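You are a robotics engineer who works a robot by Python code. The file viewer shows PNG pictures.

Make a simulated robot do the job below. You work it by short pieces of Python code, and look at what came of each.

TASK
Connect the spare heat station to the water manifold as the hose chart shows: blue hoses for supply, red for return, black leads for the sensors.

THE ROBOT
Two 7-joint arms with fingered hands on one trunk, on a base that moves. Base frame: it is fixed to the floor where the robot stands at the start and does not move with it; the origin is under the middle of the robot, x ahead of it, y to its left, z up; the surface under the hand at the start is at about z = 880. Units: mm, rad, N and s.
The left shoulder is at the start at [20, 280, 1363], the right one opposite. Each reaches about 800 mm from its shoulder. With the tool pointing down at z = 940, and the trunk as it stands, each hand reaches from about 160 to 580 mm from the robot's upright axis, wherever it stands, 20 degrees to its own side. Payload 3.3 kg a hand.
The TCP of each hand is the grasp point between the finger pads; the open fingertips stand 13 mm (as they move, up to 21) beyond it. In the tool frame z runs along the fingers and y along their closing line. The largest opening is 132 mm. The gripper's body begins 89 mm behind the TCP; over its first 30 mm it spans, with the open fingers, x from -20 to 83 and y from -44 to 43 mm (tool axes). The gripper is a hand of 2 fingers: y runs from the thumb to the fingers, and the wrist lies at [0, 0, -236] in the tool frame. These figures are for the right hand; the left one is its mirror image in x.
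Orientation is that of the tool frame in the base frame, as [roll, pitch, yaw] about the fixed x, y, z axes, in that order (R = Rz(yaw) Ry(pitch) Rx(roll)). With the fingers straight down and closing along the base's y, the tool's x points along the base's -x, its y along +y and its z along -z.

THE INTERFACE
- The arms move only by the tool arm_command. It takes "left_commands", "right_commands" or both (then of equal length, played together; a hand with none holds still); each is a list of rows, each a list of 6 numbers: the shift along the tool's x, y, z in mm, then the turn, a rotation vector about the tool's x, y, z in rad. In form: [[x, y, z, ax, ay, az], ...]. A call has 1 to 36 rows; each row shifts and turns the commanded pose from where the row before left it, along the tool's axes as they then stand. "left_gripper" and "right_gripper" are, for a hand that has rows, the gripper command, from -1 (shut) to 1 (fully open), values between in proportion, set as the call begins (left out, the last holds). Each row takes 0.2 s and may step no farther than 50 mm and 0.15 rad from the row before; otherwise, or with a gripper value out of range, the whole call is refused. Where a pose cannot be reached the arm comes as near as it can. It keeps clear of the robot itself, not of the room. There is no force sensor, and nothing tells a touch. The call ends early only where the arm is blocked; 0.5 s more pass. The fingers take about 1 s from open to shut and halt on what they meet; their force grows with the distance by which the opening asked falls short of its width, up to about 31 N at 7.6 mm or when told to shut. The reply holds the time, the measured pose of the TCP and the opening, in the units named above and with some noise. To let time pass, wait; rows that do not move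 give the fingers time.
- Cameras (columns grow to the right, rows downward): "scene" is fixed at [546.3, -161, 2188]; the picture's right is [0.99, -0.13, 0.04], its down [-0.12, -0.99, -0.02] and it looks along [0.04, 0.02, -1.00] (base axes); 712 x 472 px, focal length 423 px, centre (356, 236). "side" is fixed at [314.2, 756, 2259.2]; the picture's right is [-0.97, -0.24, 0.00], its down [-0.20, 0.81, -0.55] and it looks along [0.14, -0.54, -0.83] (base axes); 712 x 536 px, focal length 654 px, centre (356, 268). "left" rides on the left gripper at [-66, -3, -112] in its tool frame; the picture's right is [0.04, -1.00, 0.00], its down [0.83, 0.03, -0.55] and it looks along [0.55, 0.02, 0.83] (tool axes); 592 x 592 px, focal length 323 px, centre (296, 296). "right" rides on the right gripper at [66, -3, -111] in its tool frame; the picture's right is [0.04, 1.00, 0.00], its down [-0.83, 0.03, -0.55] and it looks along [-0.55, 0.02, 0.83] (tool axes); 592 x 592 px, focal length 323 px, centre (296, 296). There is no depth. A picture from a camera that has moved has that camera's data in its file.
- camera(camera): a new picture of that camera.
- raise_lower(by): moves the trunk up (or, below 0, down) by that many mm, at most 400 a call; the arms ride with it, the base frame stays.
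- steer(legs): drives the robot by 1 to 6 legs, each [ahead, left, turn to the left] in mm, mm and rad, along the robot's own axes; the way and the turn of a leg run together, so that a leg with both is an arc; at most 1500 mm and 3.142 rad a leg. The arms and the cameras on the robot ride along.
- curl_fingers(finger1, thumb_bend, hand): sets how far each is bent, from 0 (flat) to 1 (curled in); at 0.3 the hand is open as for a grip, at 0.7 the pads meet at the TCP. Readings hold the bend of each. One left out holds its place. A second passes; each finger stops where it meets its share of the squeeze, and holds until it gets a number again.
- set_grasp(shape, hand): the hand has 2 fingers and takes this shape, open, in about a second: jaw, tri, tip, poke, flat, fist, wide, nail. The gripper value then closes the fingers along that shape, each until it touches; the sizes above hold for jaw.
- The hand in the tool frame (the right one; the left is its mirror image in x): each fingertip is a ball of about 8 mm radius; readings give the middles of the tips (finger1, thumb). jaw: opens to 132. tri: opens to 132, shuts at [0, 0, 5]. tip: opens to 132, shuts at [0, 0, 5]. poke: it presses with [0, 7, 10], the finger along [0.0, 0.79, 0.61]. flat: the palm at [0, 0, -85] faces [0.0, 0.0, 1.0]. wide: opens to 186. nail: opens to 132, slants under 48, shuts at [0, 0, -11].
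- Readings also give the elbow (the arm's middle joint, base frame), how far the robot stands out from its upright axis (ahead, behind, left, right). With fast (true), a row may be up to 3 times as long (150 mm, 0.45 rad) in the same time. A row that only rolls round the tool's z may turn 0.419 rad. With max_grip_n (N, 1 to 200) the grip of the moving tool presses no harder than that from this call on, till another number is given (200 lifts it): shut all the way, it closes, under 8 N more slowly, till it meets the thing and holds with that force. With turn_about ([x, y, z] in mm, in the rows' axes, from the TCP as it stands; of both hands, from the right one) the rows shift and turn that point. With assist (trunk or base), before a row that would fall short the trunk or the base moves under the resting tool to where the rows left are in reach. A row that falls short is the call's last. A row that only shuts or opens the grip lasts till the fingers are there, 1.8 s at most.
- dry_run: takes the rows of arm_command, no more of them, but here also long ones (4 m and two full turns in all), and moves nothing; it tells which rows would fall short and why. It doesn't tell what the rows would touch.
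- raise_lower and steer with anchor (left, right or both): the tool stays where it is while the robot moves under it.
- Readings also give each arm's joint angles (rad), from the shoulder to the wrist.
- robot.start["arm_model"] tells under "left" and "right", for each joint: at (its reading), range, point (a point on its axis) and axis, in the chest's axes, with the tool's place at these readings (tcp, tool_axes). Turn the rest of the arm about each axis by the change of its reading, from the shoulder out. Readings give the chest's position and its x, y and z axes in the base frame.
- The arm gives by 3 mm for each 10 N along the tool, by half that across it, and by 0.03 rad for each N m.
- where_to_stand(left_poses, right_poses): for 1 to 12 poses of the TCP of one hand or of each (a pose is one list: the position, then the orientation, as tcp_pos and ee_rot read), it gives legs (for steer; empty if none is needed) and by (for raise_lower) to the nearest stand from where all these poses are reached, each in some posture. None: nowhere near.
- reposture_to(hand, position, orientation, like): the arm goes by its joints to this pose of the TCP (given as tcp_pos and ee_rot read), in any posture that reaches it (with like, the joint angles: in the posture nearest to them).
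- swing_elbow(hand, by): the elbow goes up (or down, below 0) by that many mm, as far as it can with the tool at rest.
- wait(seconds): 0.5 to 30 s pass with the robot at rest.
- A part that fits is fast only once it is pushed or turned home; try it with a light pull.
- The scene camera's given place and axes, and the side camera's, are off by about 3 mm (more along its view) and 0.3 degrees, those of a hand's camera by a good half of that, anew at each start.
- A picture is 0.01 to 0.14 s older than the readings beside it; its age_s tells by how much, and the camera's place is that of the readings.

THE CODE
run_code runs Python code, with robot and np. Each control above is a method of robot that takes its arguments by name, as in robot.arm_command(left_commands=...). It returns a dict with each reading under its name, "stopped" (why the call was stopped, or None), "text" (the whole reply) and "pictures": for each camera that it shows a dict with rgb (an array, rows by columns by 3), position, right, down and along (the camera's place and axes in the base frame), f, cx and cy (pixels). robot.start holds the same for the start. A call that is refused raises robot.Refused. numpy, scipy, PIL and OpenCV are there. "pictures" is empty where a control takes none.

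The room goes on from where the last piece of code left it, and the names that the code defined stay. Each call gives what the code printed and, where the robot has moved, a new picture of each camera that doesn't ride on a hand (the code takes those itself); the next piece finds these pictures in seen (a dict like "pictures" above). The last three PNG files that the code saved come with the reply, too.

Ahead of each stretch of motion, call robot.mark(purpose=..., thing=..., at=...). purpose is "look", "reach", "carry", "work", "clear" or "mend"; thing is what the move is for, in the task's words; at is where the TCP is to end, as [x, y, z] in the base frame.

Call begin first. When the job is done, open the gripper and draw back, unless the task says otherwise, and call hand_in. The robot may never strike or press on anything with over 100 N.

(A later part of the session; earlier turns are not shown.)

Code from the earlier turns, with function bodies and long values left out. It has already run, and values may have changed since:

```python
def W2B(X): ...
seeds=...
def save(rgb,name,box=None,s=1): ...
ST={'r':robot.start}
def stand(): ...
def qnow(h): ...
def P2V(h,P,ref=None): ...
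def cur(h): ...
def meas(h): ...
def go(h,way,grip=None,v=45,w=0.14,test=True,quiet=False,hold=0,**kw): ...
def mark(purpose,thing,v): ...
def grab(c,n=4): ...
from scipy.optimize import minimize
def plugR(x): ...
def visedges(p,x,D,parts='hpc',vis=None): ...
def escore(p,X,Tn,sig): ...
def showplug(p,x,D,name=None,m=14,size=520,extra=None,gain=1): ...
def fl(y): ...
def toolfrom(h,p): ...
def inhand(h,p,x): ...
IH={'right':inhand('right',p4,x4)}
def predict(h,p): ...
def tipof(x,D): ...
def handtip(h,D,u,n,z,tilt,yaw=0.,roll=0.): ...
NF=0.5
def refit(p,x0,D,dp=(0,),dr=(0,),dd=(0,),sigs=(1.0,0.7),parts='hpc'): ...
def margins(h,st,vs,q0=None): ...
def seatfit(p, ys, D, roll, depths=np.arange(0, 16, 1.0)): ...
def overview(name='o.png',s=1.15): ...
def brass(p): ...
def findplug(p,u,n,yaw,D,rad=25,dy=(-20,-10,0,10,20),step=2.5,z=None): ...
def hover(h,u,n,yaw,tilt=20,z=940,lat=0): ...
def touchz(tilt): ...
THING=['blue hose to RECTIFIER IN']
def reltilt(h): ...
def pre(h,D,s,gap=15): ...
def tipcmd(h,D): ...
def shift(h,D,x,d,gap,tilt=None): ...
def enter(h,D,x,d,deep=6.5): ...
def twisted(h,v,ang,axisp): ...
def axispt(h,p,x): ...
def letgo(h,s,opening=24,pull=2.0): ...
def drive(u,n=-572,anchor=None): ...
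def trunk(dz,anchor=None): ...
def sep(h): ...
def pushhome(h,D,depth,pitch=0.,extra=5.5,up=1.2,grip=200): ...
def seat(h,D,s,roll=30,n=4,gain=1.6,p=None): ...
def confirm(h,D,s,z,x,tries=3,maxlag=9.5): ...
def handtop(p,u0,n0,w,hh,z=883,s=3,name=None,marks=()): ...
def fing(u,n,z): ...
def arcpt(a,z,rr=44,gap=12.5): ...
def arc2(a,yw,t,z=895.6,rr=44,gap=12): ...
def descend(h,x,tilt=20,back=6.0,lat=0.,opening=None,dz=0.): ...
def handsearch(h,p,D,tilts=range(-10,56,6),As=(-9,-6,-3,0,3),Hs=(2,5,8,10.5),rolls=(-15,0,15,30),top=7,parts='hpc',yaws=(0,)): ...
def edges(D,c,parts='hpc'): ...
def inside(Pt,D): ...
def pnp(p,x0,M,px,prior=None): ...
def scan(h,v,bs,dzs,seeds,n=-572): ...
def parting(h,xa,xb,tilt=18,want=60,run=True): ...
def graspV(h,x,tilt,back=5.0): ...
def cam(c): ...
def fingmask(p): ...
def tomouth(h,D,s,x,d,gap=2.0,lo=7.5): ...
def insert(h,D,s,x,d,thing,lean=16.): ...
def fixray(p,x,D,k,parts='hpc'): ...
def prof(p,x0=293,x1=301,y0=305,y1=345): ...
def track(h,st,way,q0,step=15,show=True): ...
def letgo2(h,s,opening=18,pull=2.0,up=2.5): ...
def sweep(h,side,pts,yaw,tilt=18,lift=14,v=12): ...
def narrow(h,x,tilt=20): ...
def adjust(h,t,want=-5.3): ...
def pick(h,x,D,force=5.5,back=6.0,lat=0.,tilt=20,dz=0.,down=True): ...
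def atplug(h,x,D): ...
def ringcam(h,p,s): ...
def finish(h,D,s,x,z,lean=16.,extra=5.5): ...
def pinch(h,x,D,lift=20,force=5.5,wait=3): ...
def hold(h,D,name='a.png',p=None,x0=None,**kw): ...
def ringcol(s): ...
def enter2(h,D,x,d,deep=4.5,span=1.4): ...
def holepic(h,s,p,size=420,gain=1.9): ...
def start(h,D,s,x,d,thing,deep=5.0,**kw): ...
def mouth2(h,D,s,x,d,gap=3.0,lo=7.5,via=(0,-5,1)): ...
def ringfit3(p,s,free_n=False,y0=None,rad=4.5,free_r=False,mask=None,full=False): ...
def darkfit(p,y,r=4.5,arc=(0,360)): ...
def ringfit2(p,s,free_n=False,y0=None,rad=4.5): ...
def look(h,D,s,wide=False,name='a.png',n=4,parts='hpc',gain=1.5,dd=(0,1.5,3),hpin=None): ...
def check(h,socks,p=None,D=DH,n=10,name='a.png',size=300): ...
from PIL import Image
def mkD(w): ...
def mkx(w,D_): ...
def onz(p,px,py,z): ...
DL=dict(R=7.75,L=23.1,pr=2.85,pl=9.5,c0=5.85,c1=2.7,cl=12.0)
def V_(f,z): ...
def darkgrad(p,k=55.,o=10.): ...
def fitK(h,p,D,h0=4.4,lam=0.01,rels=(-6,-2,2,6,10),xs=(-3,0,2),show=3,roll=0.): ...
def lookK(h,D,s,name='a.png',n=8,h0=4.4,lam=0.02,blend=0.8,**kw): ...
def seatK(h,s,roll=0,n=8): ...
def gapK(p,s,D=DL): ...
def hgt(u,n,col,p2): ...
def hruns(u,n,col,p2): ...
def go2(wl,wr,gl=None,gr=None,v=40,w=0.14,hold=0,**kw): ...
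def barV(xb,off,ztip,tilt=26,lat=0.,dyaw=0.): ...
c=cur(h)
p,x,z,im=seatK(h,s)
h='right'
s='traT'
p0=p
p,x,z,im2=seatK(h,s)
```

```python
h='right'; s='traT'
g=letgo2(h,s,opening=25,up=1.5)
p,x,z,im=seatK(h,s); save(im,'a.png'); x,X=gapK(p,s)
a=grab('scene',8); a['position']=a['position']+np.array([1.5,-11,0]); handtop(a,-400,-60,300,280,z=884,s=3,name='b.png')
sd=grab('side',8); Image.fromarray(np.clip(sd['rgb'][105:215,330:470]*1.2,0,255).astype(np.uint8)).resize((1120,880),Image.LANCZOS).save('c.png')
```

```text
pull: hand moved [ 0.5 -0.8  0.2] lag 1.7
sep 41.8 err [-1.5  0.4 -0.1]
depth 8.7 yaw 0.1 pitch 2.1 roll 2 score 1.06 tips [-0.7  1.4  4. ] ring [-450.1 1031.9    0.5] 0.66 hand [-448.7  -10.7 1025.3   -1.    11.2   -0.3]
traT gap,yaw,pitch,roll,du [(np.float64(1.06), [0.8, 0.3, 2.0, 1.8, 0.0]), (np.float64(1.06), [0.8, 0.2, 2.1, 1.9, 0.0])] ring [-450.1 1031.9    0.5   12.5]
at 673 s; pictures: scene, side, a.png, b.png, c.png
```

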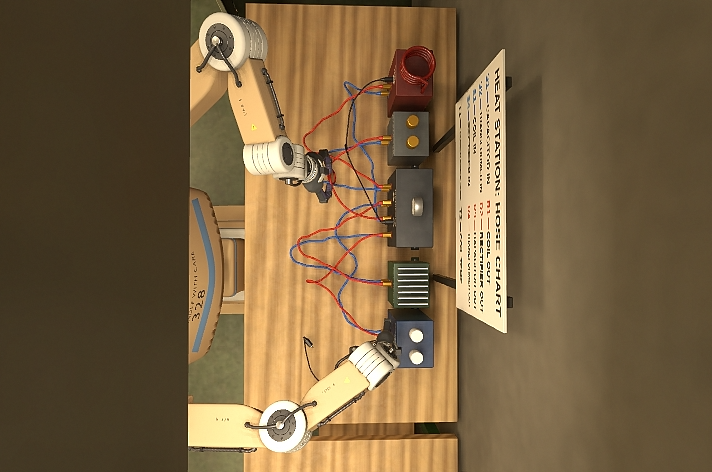

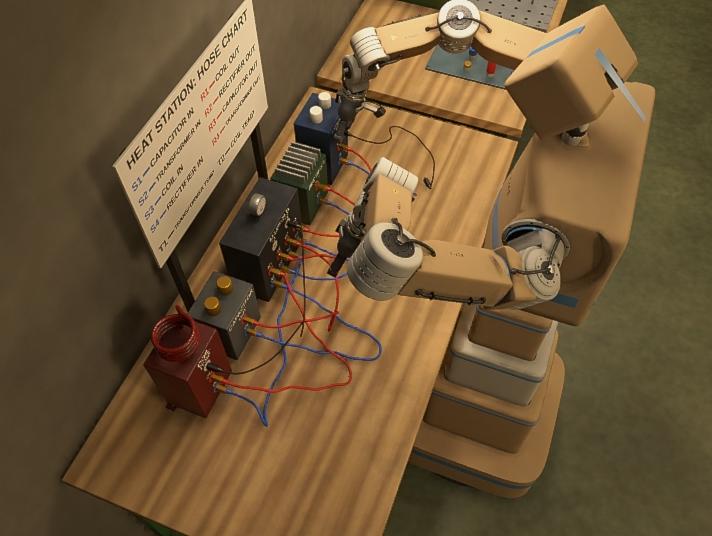

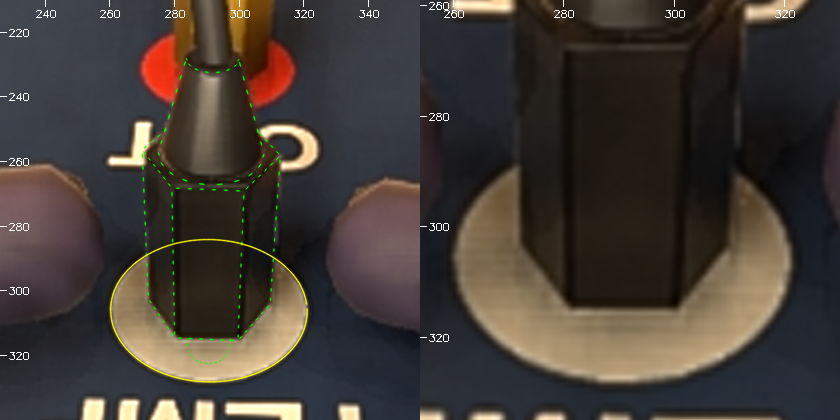

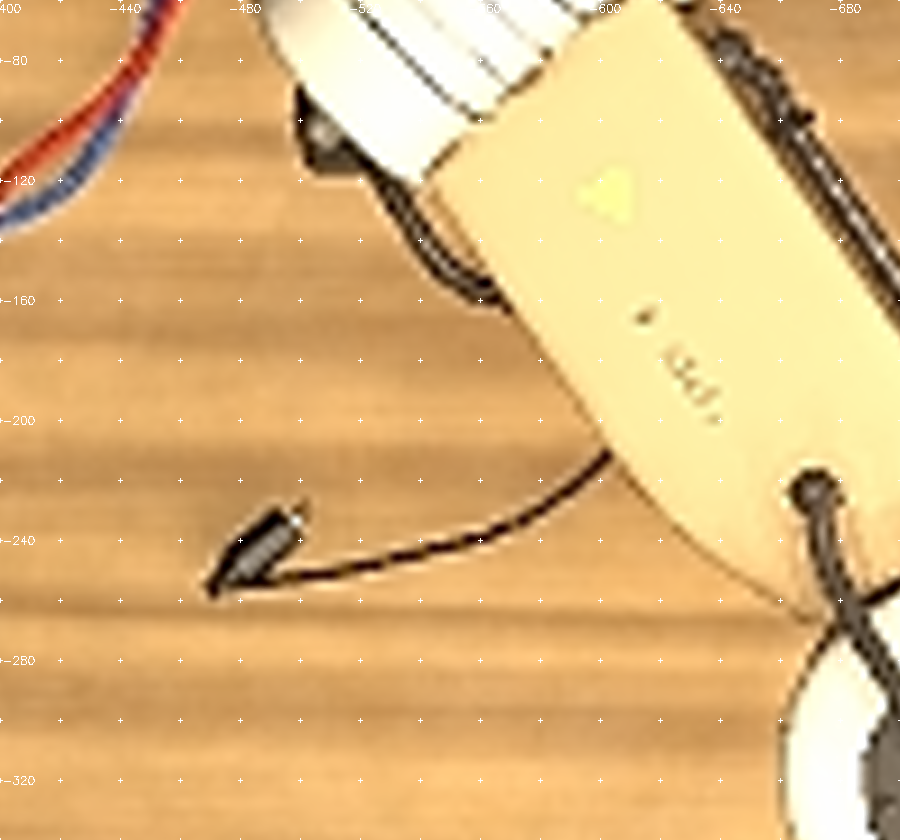

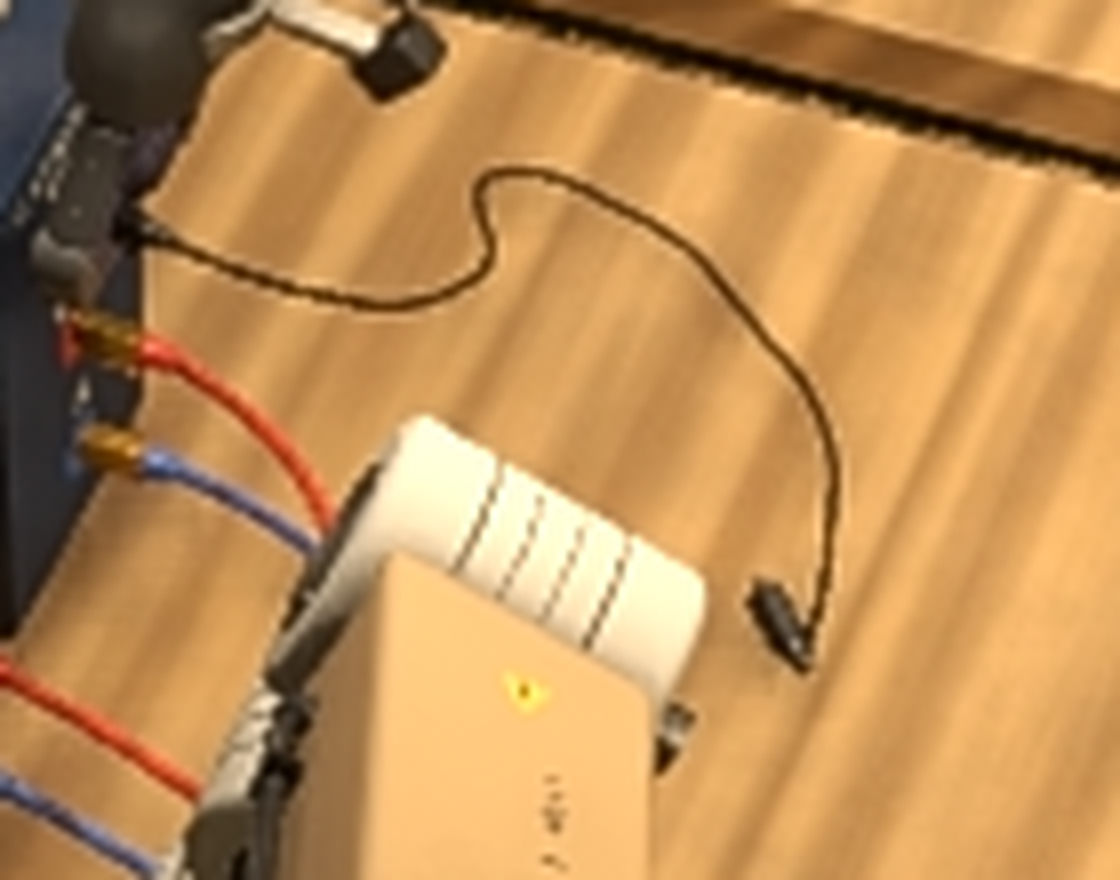

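```python
h='right'; THING[0]='black lead for T1'; g=cur(h)
hv=[-492,-237,925,-47,16,0]; mark('reach',THING[0],[-490,-239,882])
go(h,[g+[0,-8,22,0,1,0],[-462,-90,1062,-10,14,0],[-485,-205,1010,-35,16,0],hv],v=36,hold=1)
p=fingmask(grab(h,4)); x,s_=findplug(p,-488,-241,-47,DL,rad=15); print(x.round(1),round(s_,2),'sep',round(sep(h),1))
save(showplug(p,x,DL,size=500,m=50,gain=1.2),'a.png')
handtop(p,-440,-190,120,110,z=882,s=6,name='b.png')
```

```text
right 12 rows; cmd [-492. -237.  925.  -47.   16.    0.] err [-0.58  1.3  -1.6   0.16  0.39 -0.14] w 25.3 q [ 1.74  0.25 -2.2   2.11 -1.24 -0.29  2.65]
[-487.2 -243.   886.8  -49.5    0.    -3.5] 0.95 sep 41.8
at 676 s; pictures: scene, side, a.png, b.png
```

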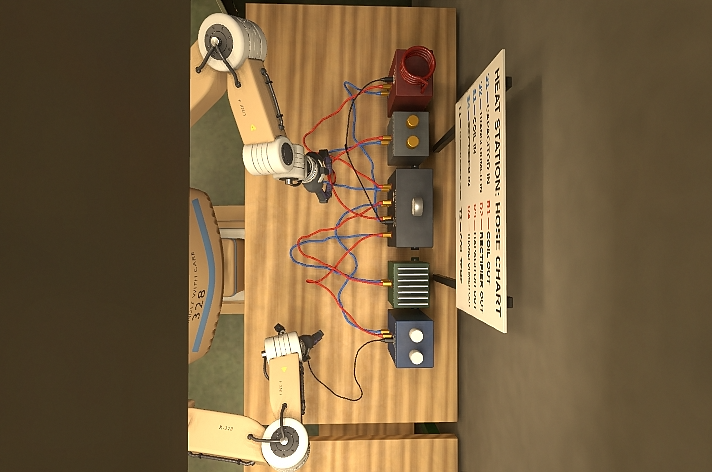

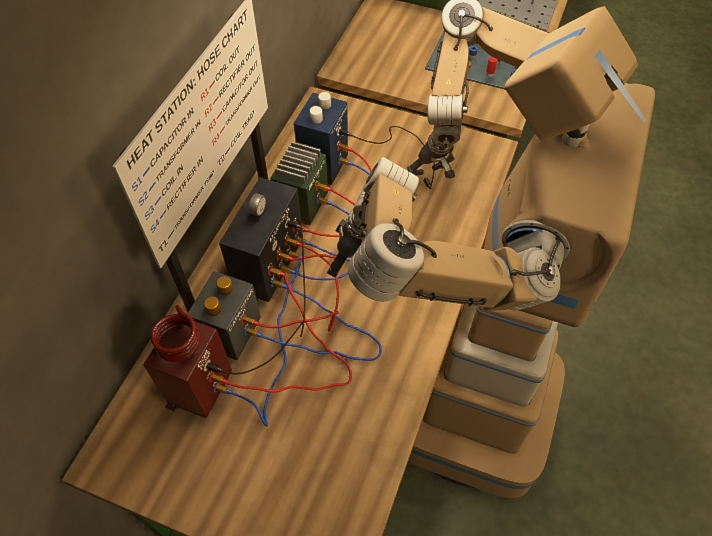

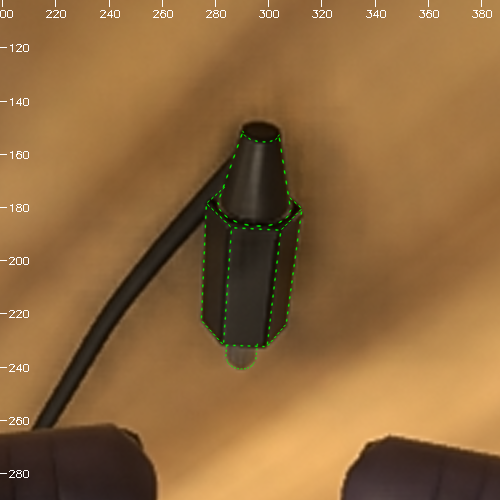

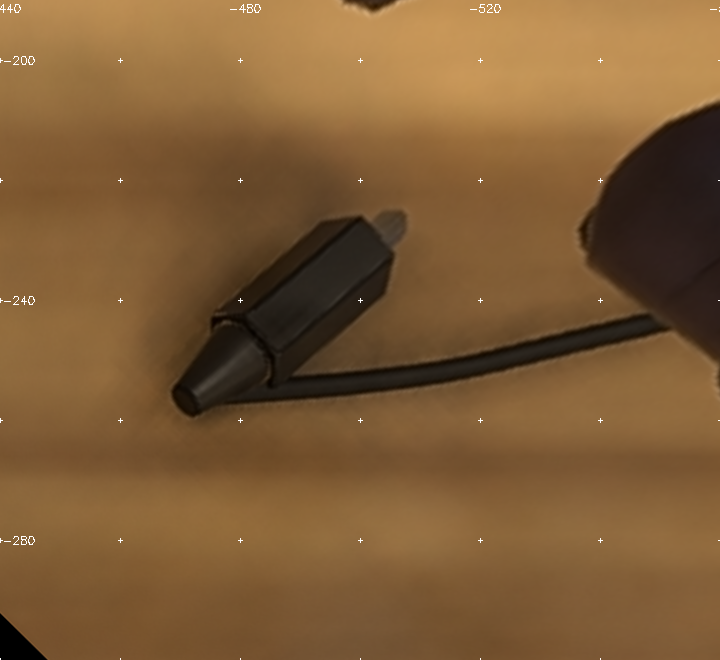

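```python
h='right'; fw,lf=fl(x[3]); P=x[:2]-fw*23.6; t=np.radians(16)
def sw(yaw,zt,r=31.,lat=4.):
    f,l=fl(yaw); return np.r_[P+f*(r+11*np.sin(t))+l*lat,zt-11*np.cos(t),yaw,16,0]
y0=x[3]; mark('reach',THING[0],sw(30,889,17,0))
go(h,[sw(y0,912),sw(y0,895.5)],v=16,quiet=True); print(meas(h).round(1),cur(h).round(1))
go(h,[sw(y0+a_,895.) for a_ in (20,40,60,80)]+[sw(y0+76,906,r=26,lat=0)],v=12,w=0.13,quiet=True)
p=fingmask(grab(h,4)); f,l=fl(y0+73); c0=P+f*23.6
x,s_=findplug(p,c0[0],c0[1],y0+73,DL,rad=15,dy=(-30,-20,-10,0,10)); print(x.round(1),round(s_,2))
save(showplug(p,x,DL,size=500,m=50,gain=1.2),'a.png')
```

```text
[-493.7 -230.7  882.7  -49.3   16.2   -0.2] [-492.6 -233.2  884.9  -49.5   16.     0. ]
[-465.4 -240.9  886.8    2.7    0.    -6.1] 0.93
at 681 s; pictures: scene, side, a.png
```

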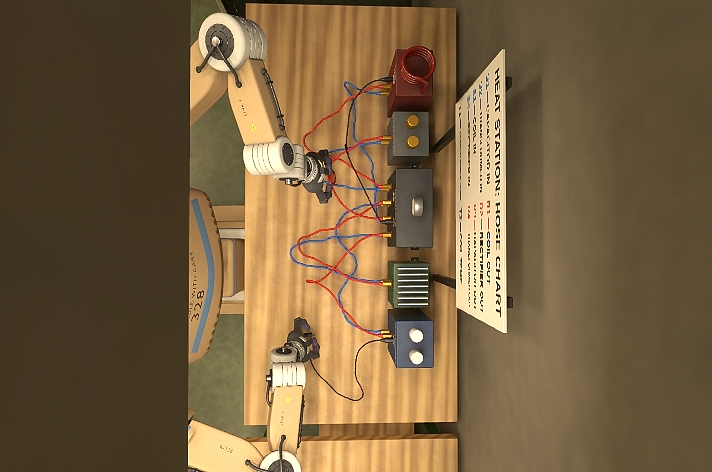

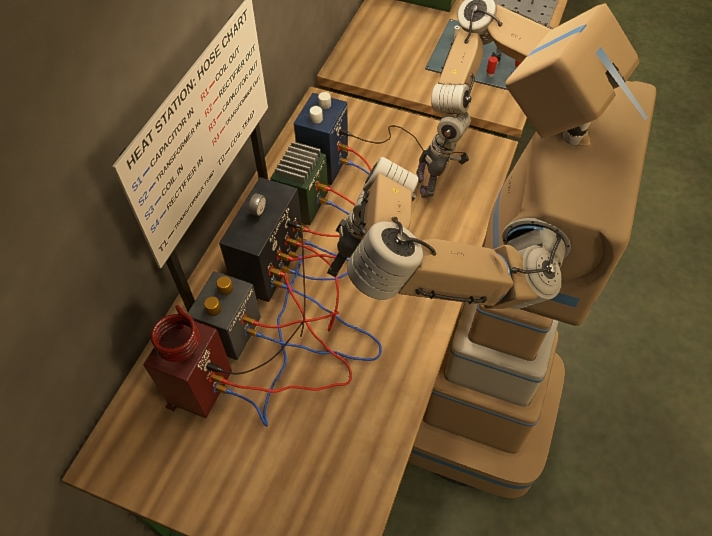

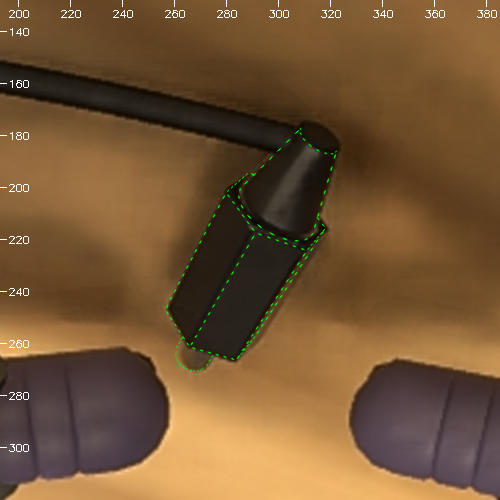

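```python
h='right'; g=graspV(h,x,15,6.5); mark('reach',THING[0],g)
go(h,[g+[0,0,15,0,0,0],g],v=14,w=0.12,hold=1)
x1,t,im0=atplug(h,x,DL); save(im0,'a.png')
```

```text
right 7 rows; cmd [-465.1 -244.5  877.4    2.7   15.     0. ] err [-0.68 -0.47  0.88  0.12  0.18 -0.14] w 25.8 q [ 1.54  0.43 -2.17  2.12 -1.04 -0.61  1.57]
at plug [-465.  -240.9  886.8    3.3   -0.2   -2.8] 0.98 tips [-4.2 -0.4  1.8] (free [-0.8 -0.2 -0.9] 1.03 ) z 878.3 [[0.4, 20.1, -11.0], [-0.2, -21.0, -10.6]]
at 682 s; pictures: scene, side, a.png
```

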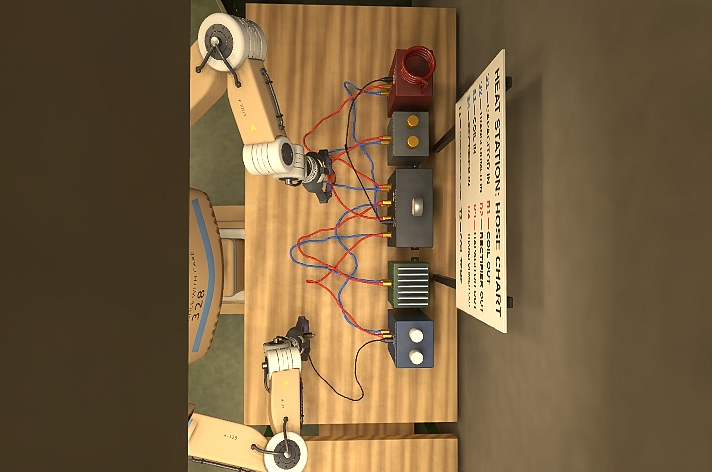

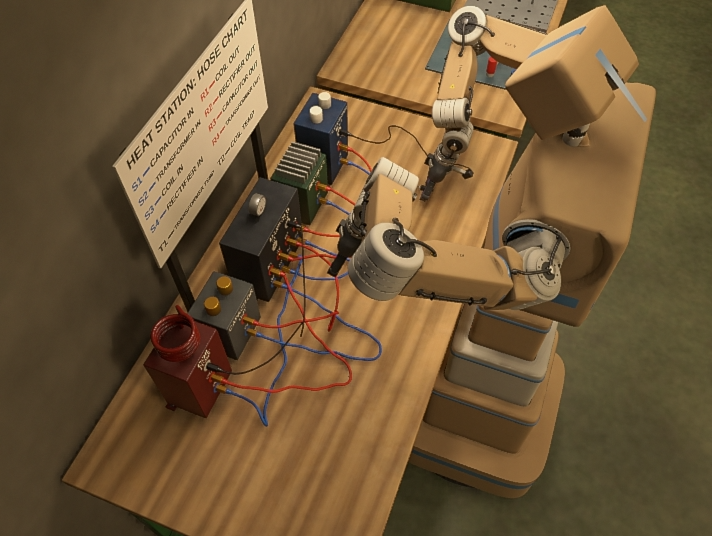

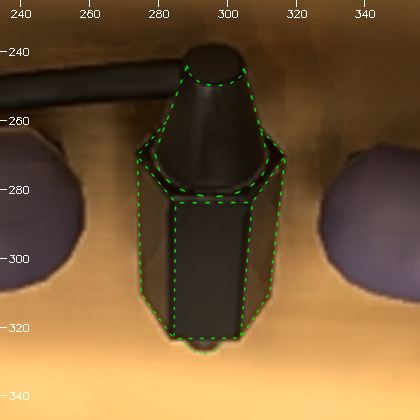

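```python
h='right'; c=cur(h); f,l=fl(c[3]); g=c.copy(); g[:2]-=f*2.4
go(h,[g],v=3,quiet=True)
x1,t,im0=atplug(h,x1,DL); save(im0,'b.png')
assert -8.6<t[0]<-4.5 and abs(t[1])<2.5 and t[2]<4.5
p,x,im=pinch(h,x1,DL,force=5.5); print(ST['r']['right_grip_width'])
p=darkgrad(p); x,w=fitK(h,p,DL,h0=3.0,lam=0.005,rels=(4,9,14),xs=(-7,-4)); IH[h]=inhand(h,p,x); save(np.hstack([im,showplug(p,x,DL,size=420,m=20,gain=1.5)]),'a.png')
```

```text
at plug [-466.2 -241.7  886.8    3.4    0.1    3.3] 0.95 tips [-6.7 -0.8  2.2] (free [-2.8 -0.7 -1. ] 1.04 ) z 877.5 [[0.4, 20.1, -11.0], [-0.2, -21.0, -10.6]]
sep [29.6, 27.6] 27.4
held: plug [-468.4 -247.   907.1   -1.6   -4.     5.9] score [1.14, 1.14, 1.14] rel tilt [19.2, 19.6, 19.1] rel yaw -4.6 tips [-1.9  1.8  0.2]
11.8
1.225 [-3.3  1.9  1.1 -4.4 17.8  5.8]
0.909 [ -3.8   1.3   1.3  -3.5  18.4 -22.1]
0.904 [ -4.3   1.4   2.   -1.8  18.  -23.6]
at 686 s; pictures: scene, side, b.png, a.png
```

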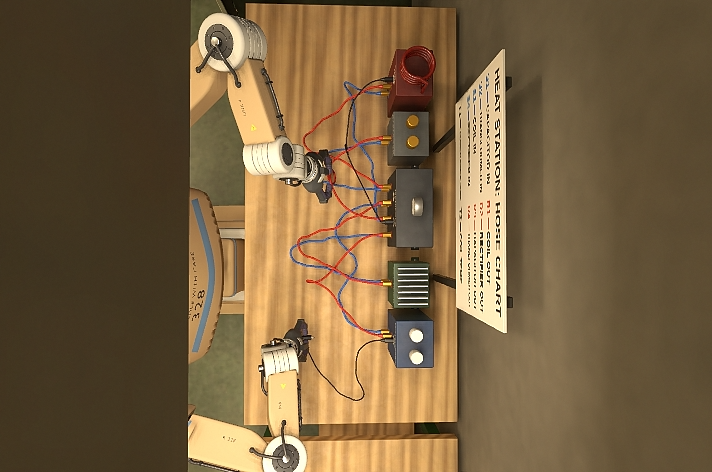

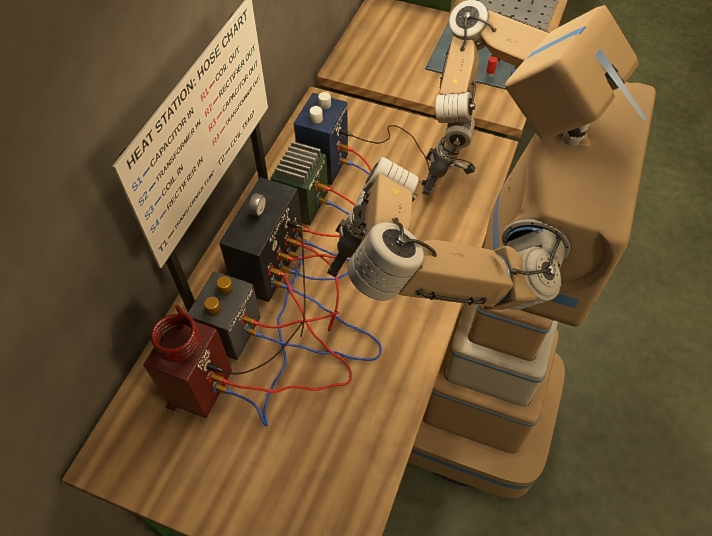

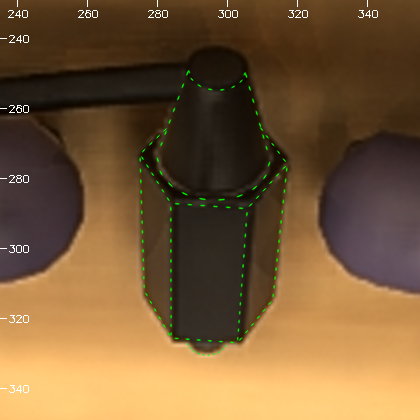

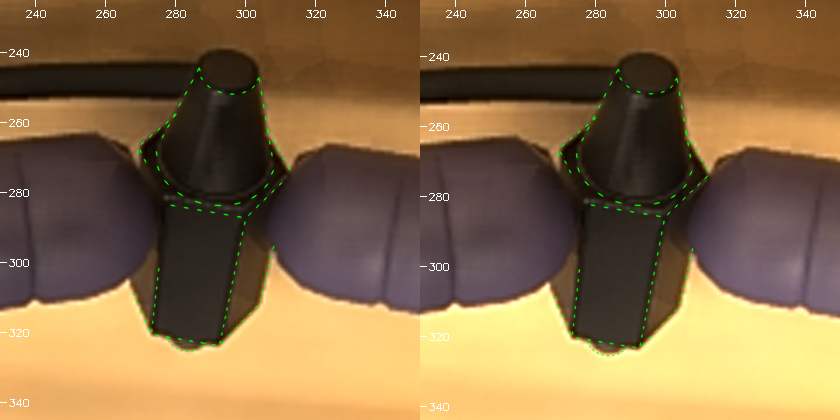

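```python
h='right'; way=[[-462,-235,960,3,15,0],[-430,-185,1080,3,15,0],[-402,-140,1150,3,15,0]]
_=track(h,stand(),[list(cur(h))]+way,qnow(h))
scan(h,[-54,-15,1025,3,10,0],[50,70,90,110,130],[-55],seeds[h]+[qnow(h)])
mark('carry',THING[0],[-54,-40,1026])
go(h,way,grip=-1,max_grip_n=12,v=32); print(sep(h))
drive(88); print(sep(h),cur(h).round(1)); overview()
p=darkgrad(fingmask(grab(h,8))); x,w=fitK(h,p,DL,h0=4.0,lam=0.01,rels=(-2,4,10,16),xs=(-4,-1),show=4); IH[h]=inhand(h,p,x)
save(showplug(p,x,DL,size=500,m=20,gain=2.0),'a.png')
```

```text
[-462. -235.  960.    3.   15.    0.] (0.24, 4) [ 1.8   0.43 -2.12  2.27 -1.13 -0.38  1.72]
[-430. -185. 1080.    3.   15.    0.] (0.25, 4) [ 2.18  0.36 -2.06  2.12 -1.09  0.1   1.66]
[-402. -140. 1150.    3.   15.    0.] (0.38, 5) [ 2.31  0.24 -2.07  1.81 -1.09  0.37  1.51]
   b     50    70    90   110   130
 -55   0.12  0.21  0.29  0.34  0.36
right 11 rows; cmd [-402. -140. 1150.    3.   15.    0.] err [-0.8   0.57  1.3  -0.13  0.01 -0.25] w 8.8 q [ 2.25  0.26 -1.94  1.81 -1.22  0.32  1.48]
24.0
stand [  89.11 -567.61  -57.7     0.  ]
24.0 [ -63.  -141.9 1149.7    2.3   15.2   -0. ]
1.187 [-3.8  1.8  4.6  0.5  3.8 -2.6]
1.098 [-3.9  1.8  5.  -0.1 -0.1 -2.2]
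1.058 [-3.9  1.2  4.3  2.6  1.8  5.5]
0.982 [-3.4  0.9  4.   3.6  4.8  7.4]
at 691 s; pictures: scene, side, o.png, a.png
```

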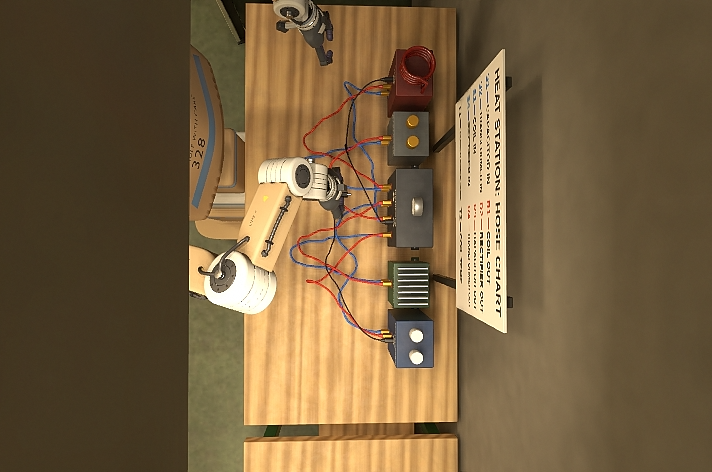

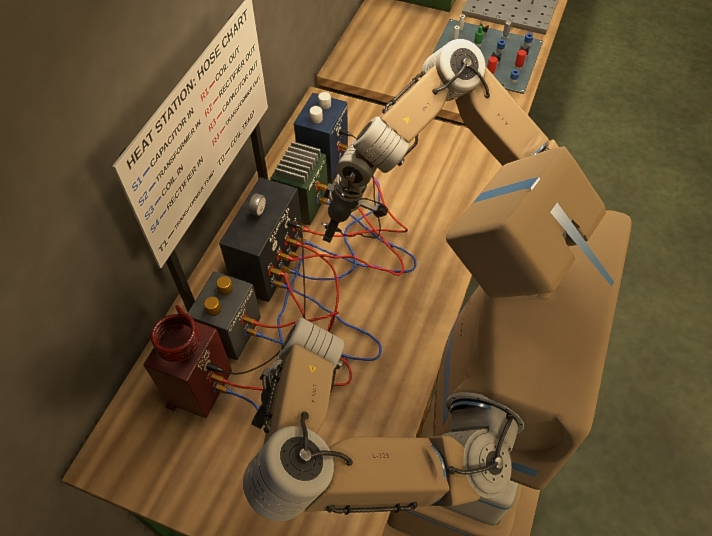

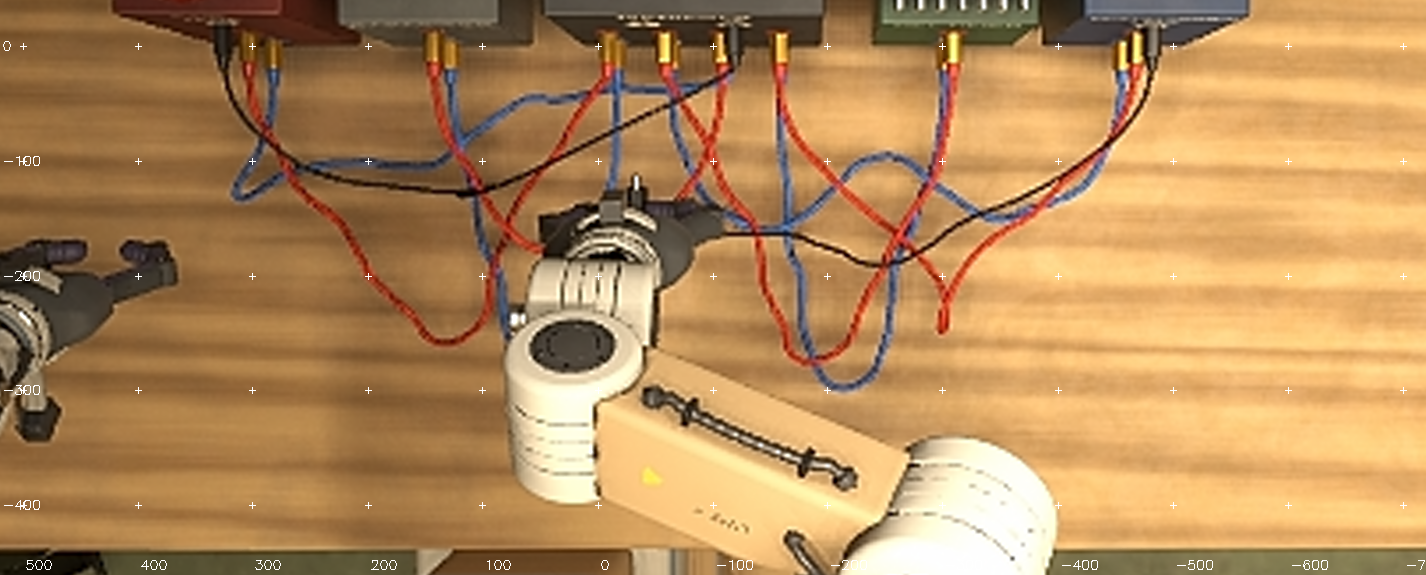

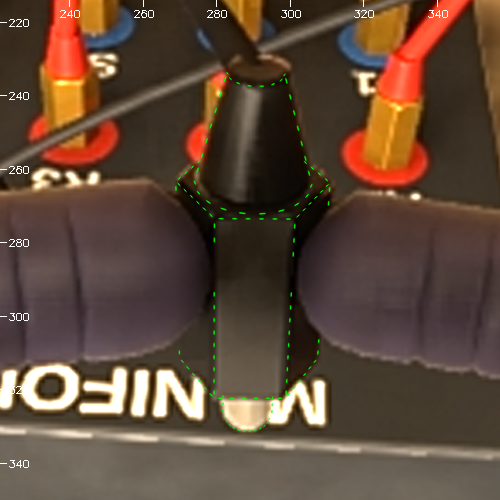

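```python
h='right'; g=handtip(h,DL,-54.0,NF-15,1035.5,10); mark('carry',THING[0],g); print(g.round(1))
go(h,[g+[-2,-30,32,0,1,0],g],grip=-1,max_grip_n=12,v=24,hold=1)
p,x,d,im=lookK(h,DL,'T1',h0=4.2)
Image.fromarray(np.clip(np.rot90(p['rgb'],2)*1.3,0,255).astype(np.uint8)).resize((888,888),Image.LANCZOS).save('b.png')
```

```text
[ -51.9  -37.5 1026.4   -0.4   10.     0. ]
right 10 rows; cmd [ -51.9  -37.5 1026.4   -0.4   10.     0. ] err [-0.04  0.18 -0.79  0.15 -0.03 -0.26] w 7.6 q [ 1.87 -0.03 -2.2   1.02 -1.07  0.41  1.12]
0.838 [-4.8  1.4  4.3 -0.3  7.9 -0.5]
0.815 [-5.4  1.4  4.3 -0.6  9.2 -2.4]
tip-hole [  2.9 -13.1   1. ] off ray [ 2.6 -9.3] yaw -0.5 pitch 2.1 roll -0 rel 7.9 ring [ -55.6 1032. ] -0.5 0.66 hand [ -50.8  -37.1 1025.9   -0.2   10.    -0.3]
at 694 s; pictures: scene, side, a.png, b.png
```

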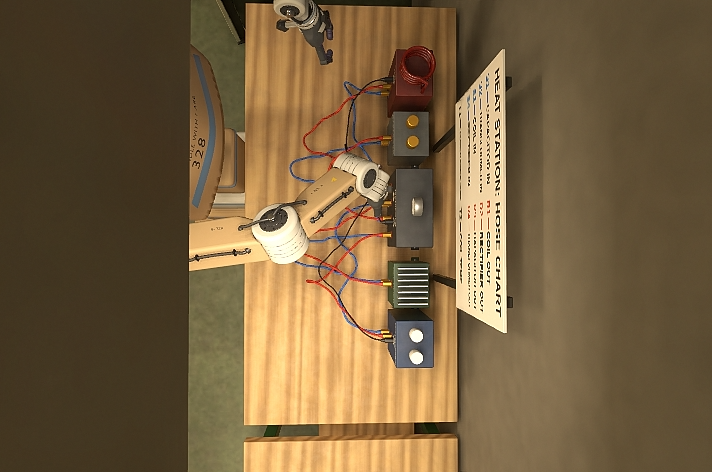

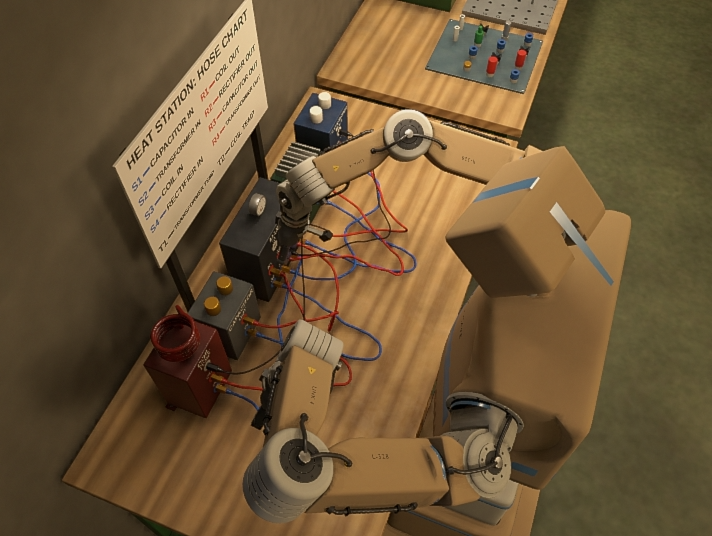

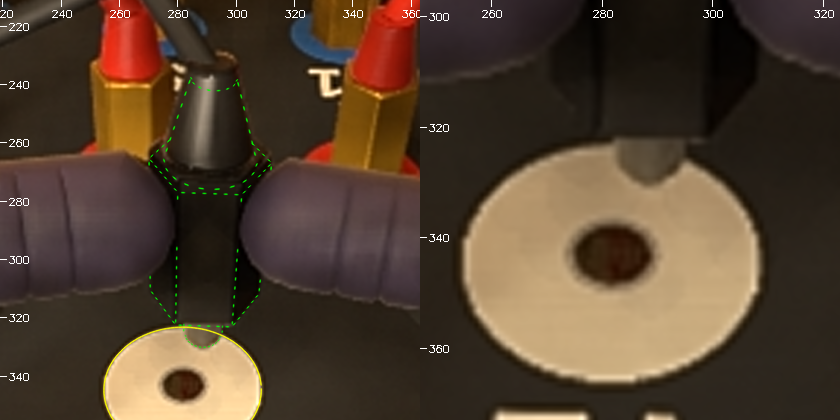

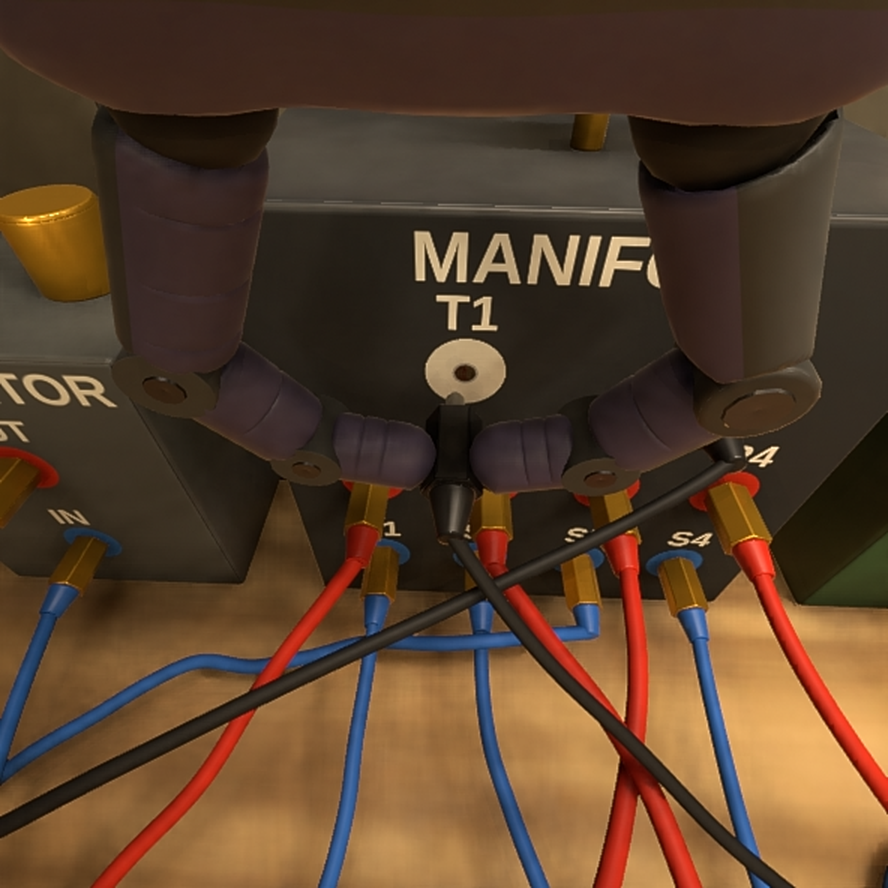

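```python
PRI=[None]
def fitK(h,p,D,h0=4.4,lam=0.01,rels=(-6,-2,2,6,10),xs=(-3,0,2),show=3,roll=0.):
    T,A=toolfrom(h,p); tv=P2V(h,(T,A)); tm=T+A@np.array([0.3,-0.3,-11.2]); out=[]; pr_=PRI[0]
    def mk(w):
        x=np.array([0,0,0,tv[3]+w[3],tv[4]-w[4],w[5]]); x[:3]=W2B(tm-plugR(np.r_[x[:5],0])@w[:3]); return x
    def pen(w): return lam*(w[2]-h0)**2+(0 if pr_ is None else 0.006*(w[4]-pr_[4])**2)
    starts=[np.array([x0,0,h0,-0.5,rel,roll]) for rel in rels for x0 in xs] if pr_ is None else [pr_+[a_,0,0,0,b_,0] for a_ in(-.5,.5) for b_ in(-2,0)]
    for w in starts:
        for sig in ((1.2,0.7) if pr_ is None else (0.7,0.7)):
            v=visedges(p,mk(w),D,'hpc')[2]
            o=minimize(lambda ww:-escore(p,*visedges(p,mk(ww),D,'hpc',v)[:2],sig)+pen(ww),w,method='Nelder-Mead',options=dict(initial_simplex=w+np.vstack([np.zeros(6),np.diag([.4,.3,.4,1.,1.,2])]),xatol=.03,fatol=1e-4,adaptive=True)); w=o.x
        out.append((-o.fun,w))
    out.sort(key=lambda a:-a[0])
    for s_,w in out[:show]: print(round(s_,3),w.round(1))
    return mk(out[0][1]),out[0][1]
PRI[0]=np.array([-3.8,1.8,4.6,0.5,3.8,-2.6]); h='right'
p,x,d,im=lookK(h,DL,'T1',h0=4.4,name='b.png')
g=shift(h,DL,x,d,3.2,tilt=8.5)+[0,0,1.8,0,0,0]; mark('work',THING[0],g+[0,13,0,0,0,0])
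go(h,[g+[0,-4,0.5,0,0,0],g],v=6,w=0.07,hold=1,grip=-1,max_grip_n=12)
p,x,d,im=lookK(h,DL,'T1',h0=4.4)
```

```text
0.947 [-3.6  1.7  4.7  0.7  4.4 -3.1]
0.947 [-3.6  1.7  4.7  0.7  4.4 -3.1]
tip-hole [  3.  -14.    2.1] off ray [ 2.6 -8.9] yaw 0.4 pitch 5.7 roll -3 rel 4.4 ring [ -55.6 1032. ] -0.5 0.67 hand [ -50.8  -37.1 1025.9   -0.2   10.    -0.3]
right 3 rows; cmd [ -54.8  -26.9 1026.7   -0.8    8.5    0. ] err [ 2.8   0.59 -0.12  0.2   0.09 -0.2 ] w 7.5 q [ 1.84 -0.09 -2.26  0.87 -1.08  0.52  1.06]
1.08 [-3.5  1.7  4.5  0.5  3.8 -0.1]
1.08 [-3.5  1.7  4.5  0.5  3.8 -0.2]
tip-hole [ 0.7 -4.2  2.4] off ray [ 0.7 -1.4] yaw -0.1 pitch 4.7 roll -0 rel 3.8 ring [ -55.5 1030.8] -0.4 0.67 hand [ -52.8  -27.3 1025.2   -0.6    8.5   -0.3]
at 695 s; pictures: scene, side, b.png, a.png
```

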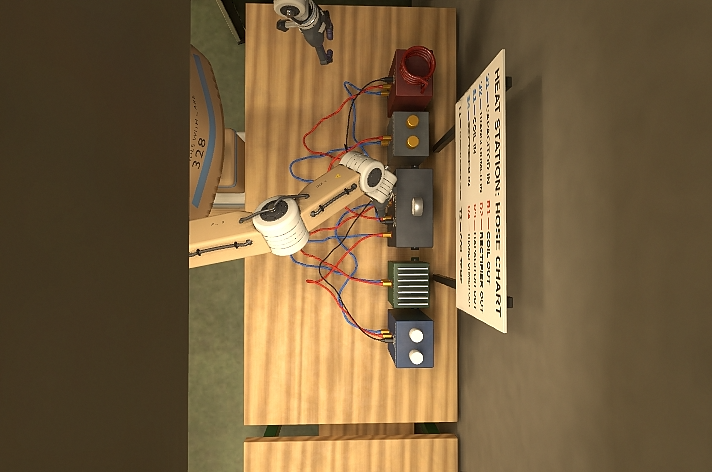

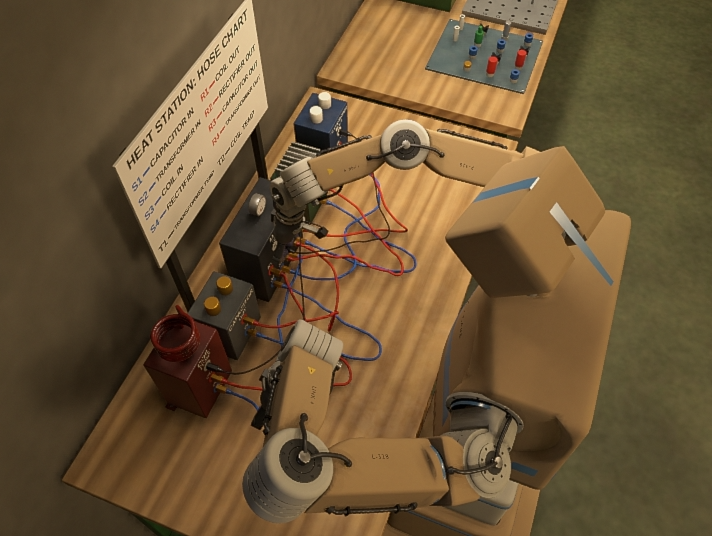

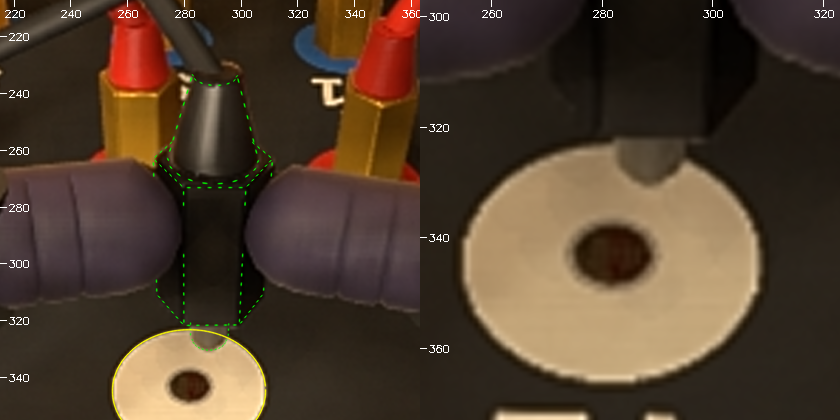

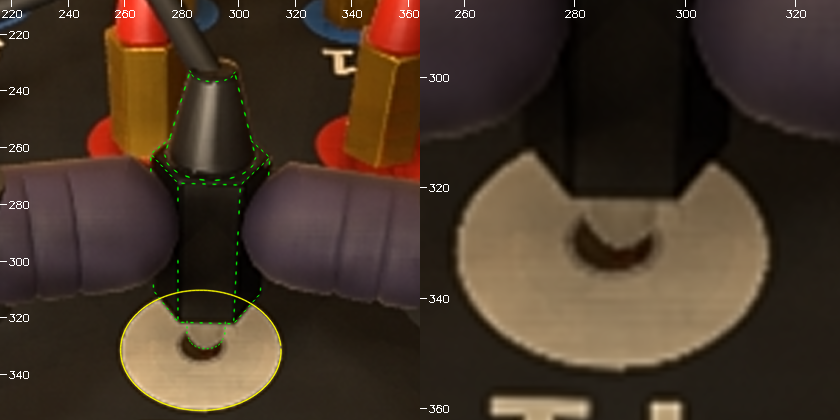

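```python
h='right'
enter2(h,DL,x,d*[0.8,1,1],deep=5.2,span=1.8)
p,x,z,im=seatK(h,'T1'); save(im,'a.png')
```

```text
right 7 rows; cmd [ -55.4  -17.5 1024.5   -0.8    8.5    0. ] err [ 1.56 -0.91 -0.91  0.2   0.09 -0.2 ] w 7.6 q [ 1.82 -0.14 -2.33  0.75 -1.06  0.6   1.02]
depth 2.4 yaw -0.1 pitch 2.5 roll 2 score 1.02 tips [-1.4  0.5  3.3] ring [ -54.7 1032.5    0.4] 0.71 hand [ -52.5  -18.1 1023.7   -0.5    8.5   -0.2]
at 696 s; pictures: scene, side, a.png
```

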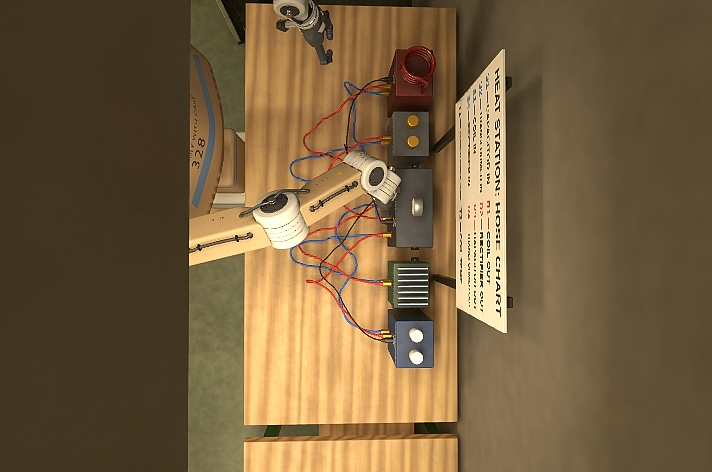

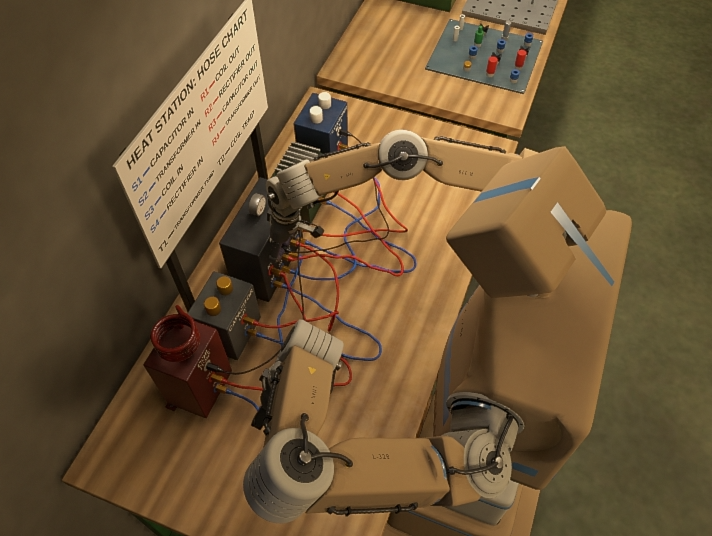

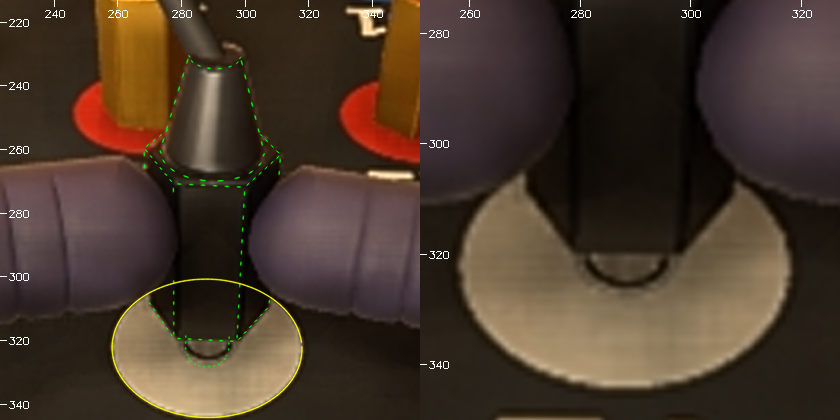

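```python
h='right'; s='T1'; c=cur(h)
go(h,[c+[0.4,1.8,1.6,0,2.5,0]],v=2.0,w=0.05,grip=-1,max_grip_n=14,quiet=True); c=cur(h)
go(h,[c,c+[0,2,0.6,0,0,0],c+[0.2,10.2,1.6,0,0,0]],v=2.8,hold=1,grip=-1,max_grip_n=200)
p,x,z,im=seatK(h,s); save(im,'a.png')
```

```text
right 6 rows; cmd [ -54.8   -5.5 1027.7   -0.8   11.     0. ] err [ 1.97 -6.49 -2.21  0.08 -0.69 -0.2 ] w 4.2 q [ 1.81 -0.14 -2.31  0.74 -1.05  0.56  1.02]
depth 9.2 yaw -0.3 pitch 0.3 roll 3 score 1.11 tips [-2.2  1.2  2.4] ring [ -54.7 1032.6   -0. ] 0.74 hand [ -52.6  -12.1 1025.7   -0.8   10.4   -0.4]
at 698 s; pictures: scene, side, a.png
```

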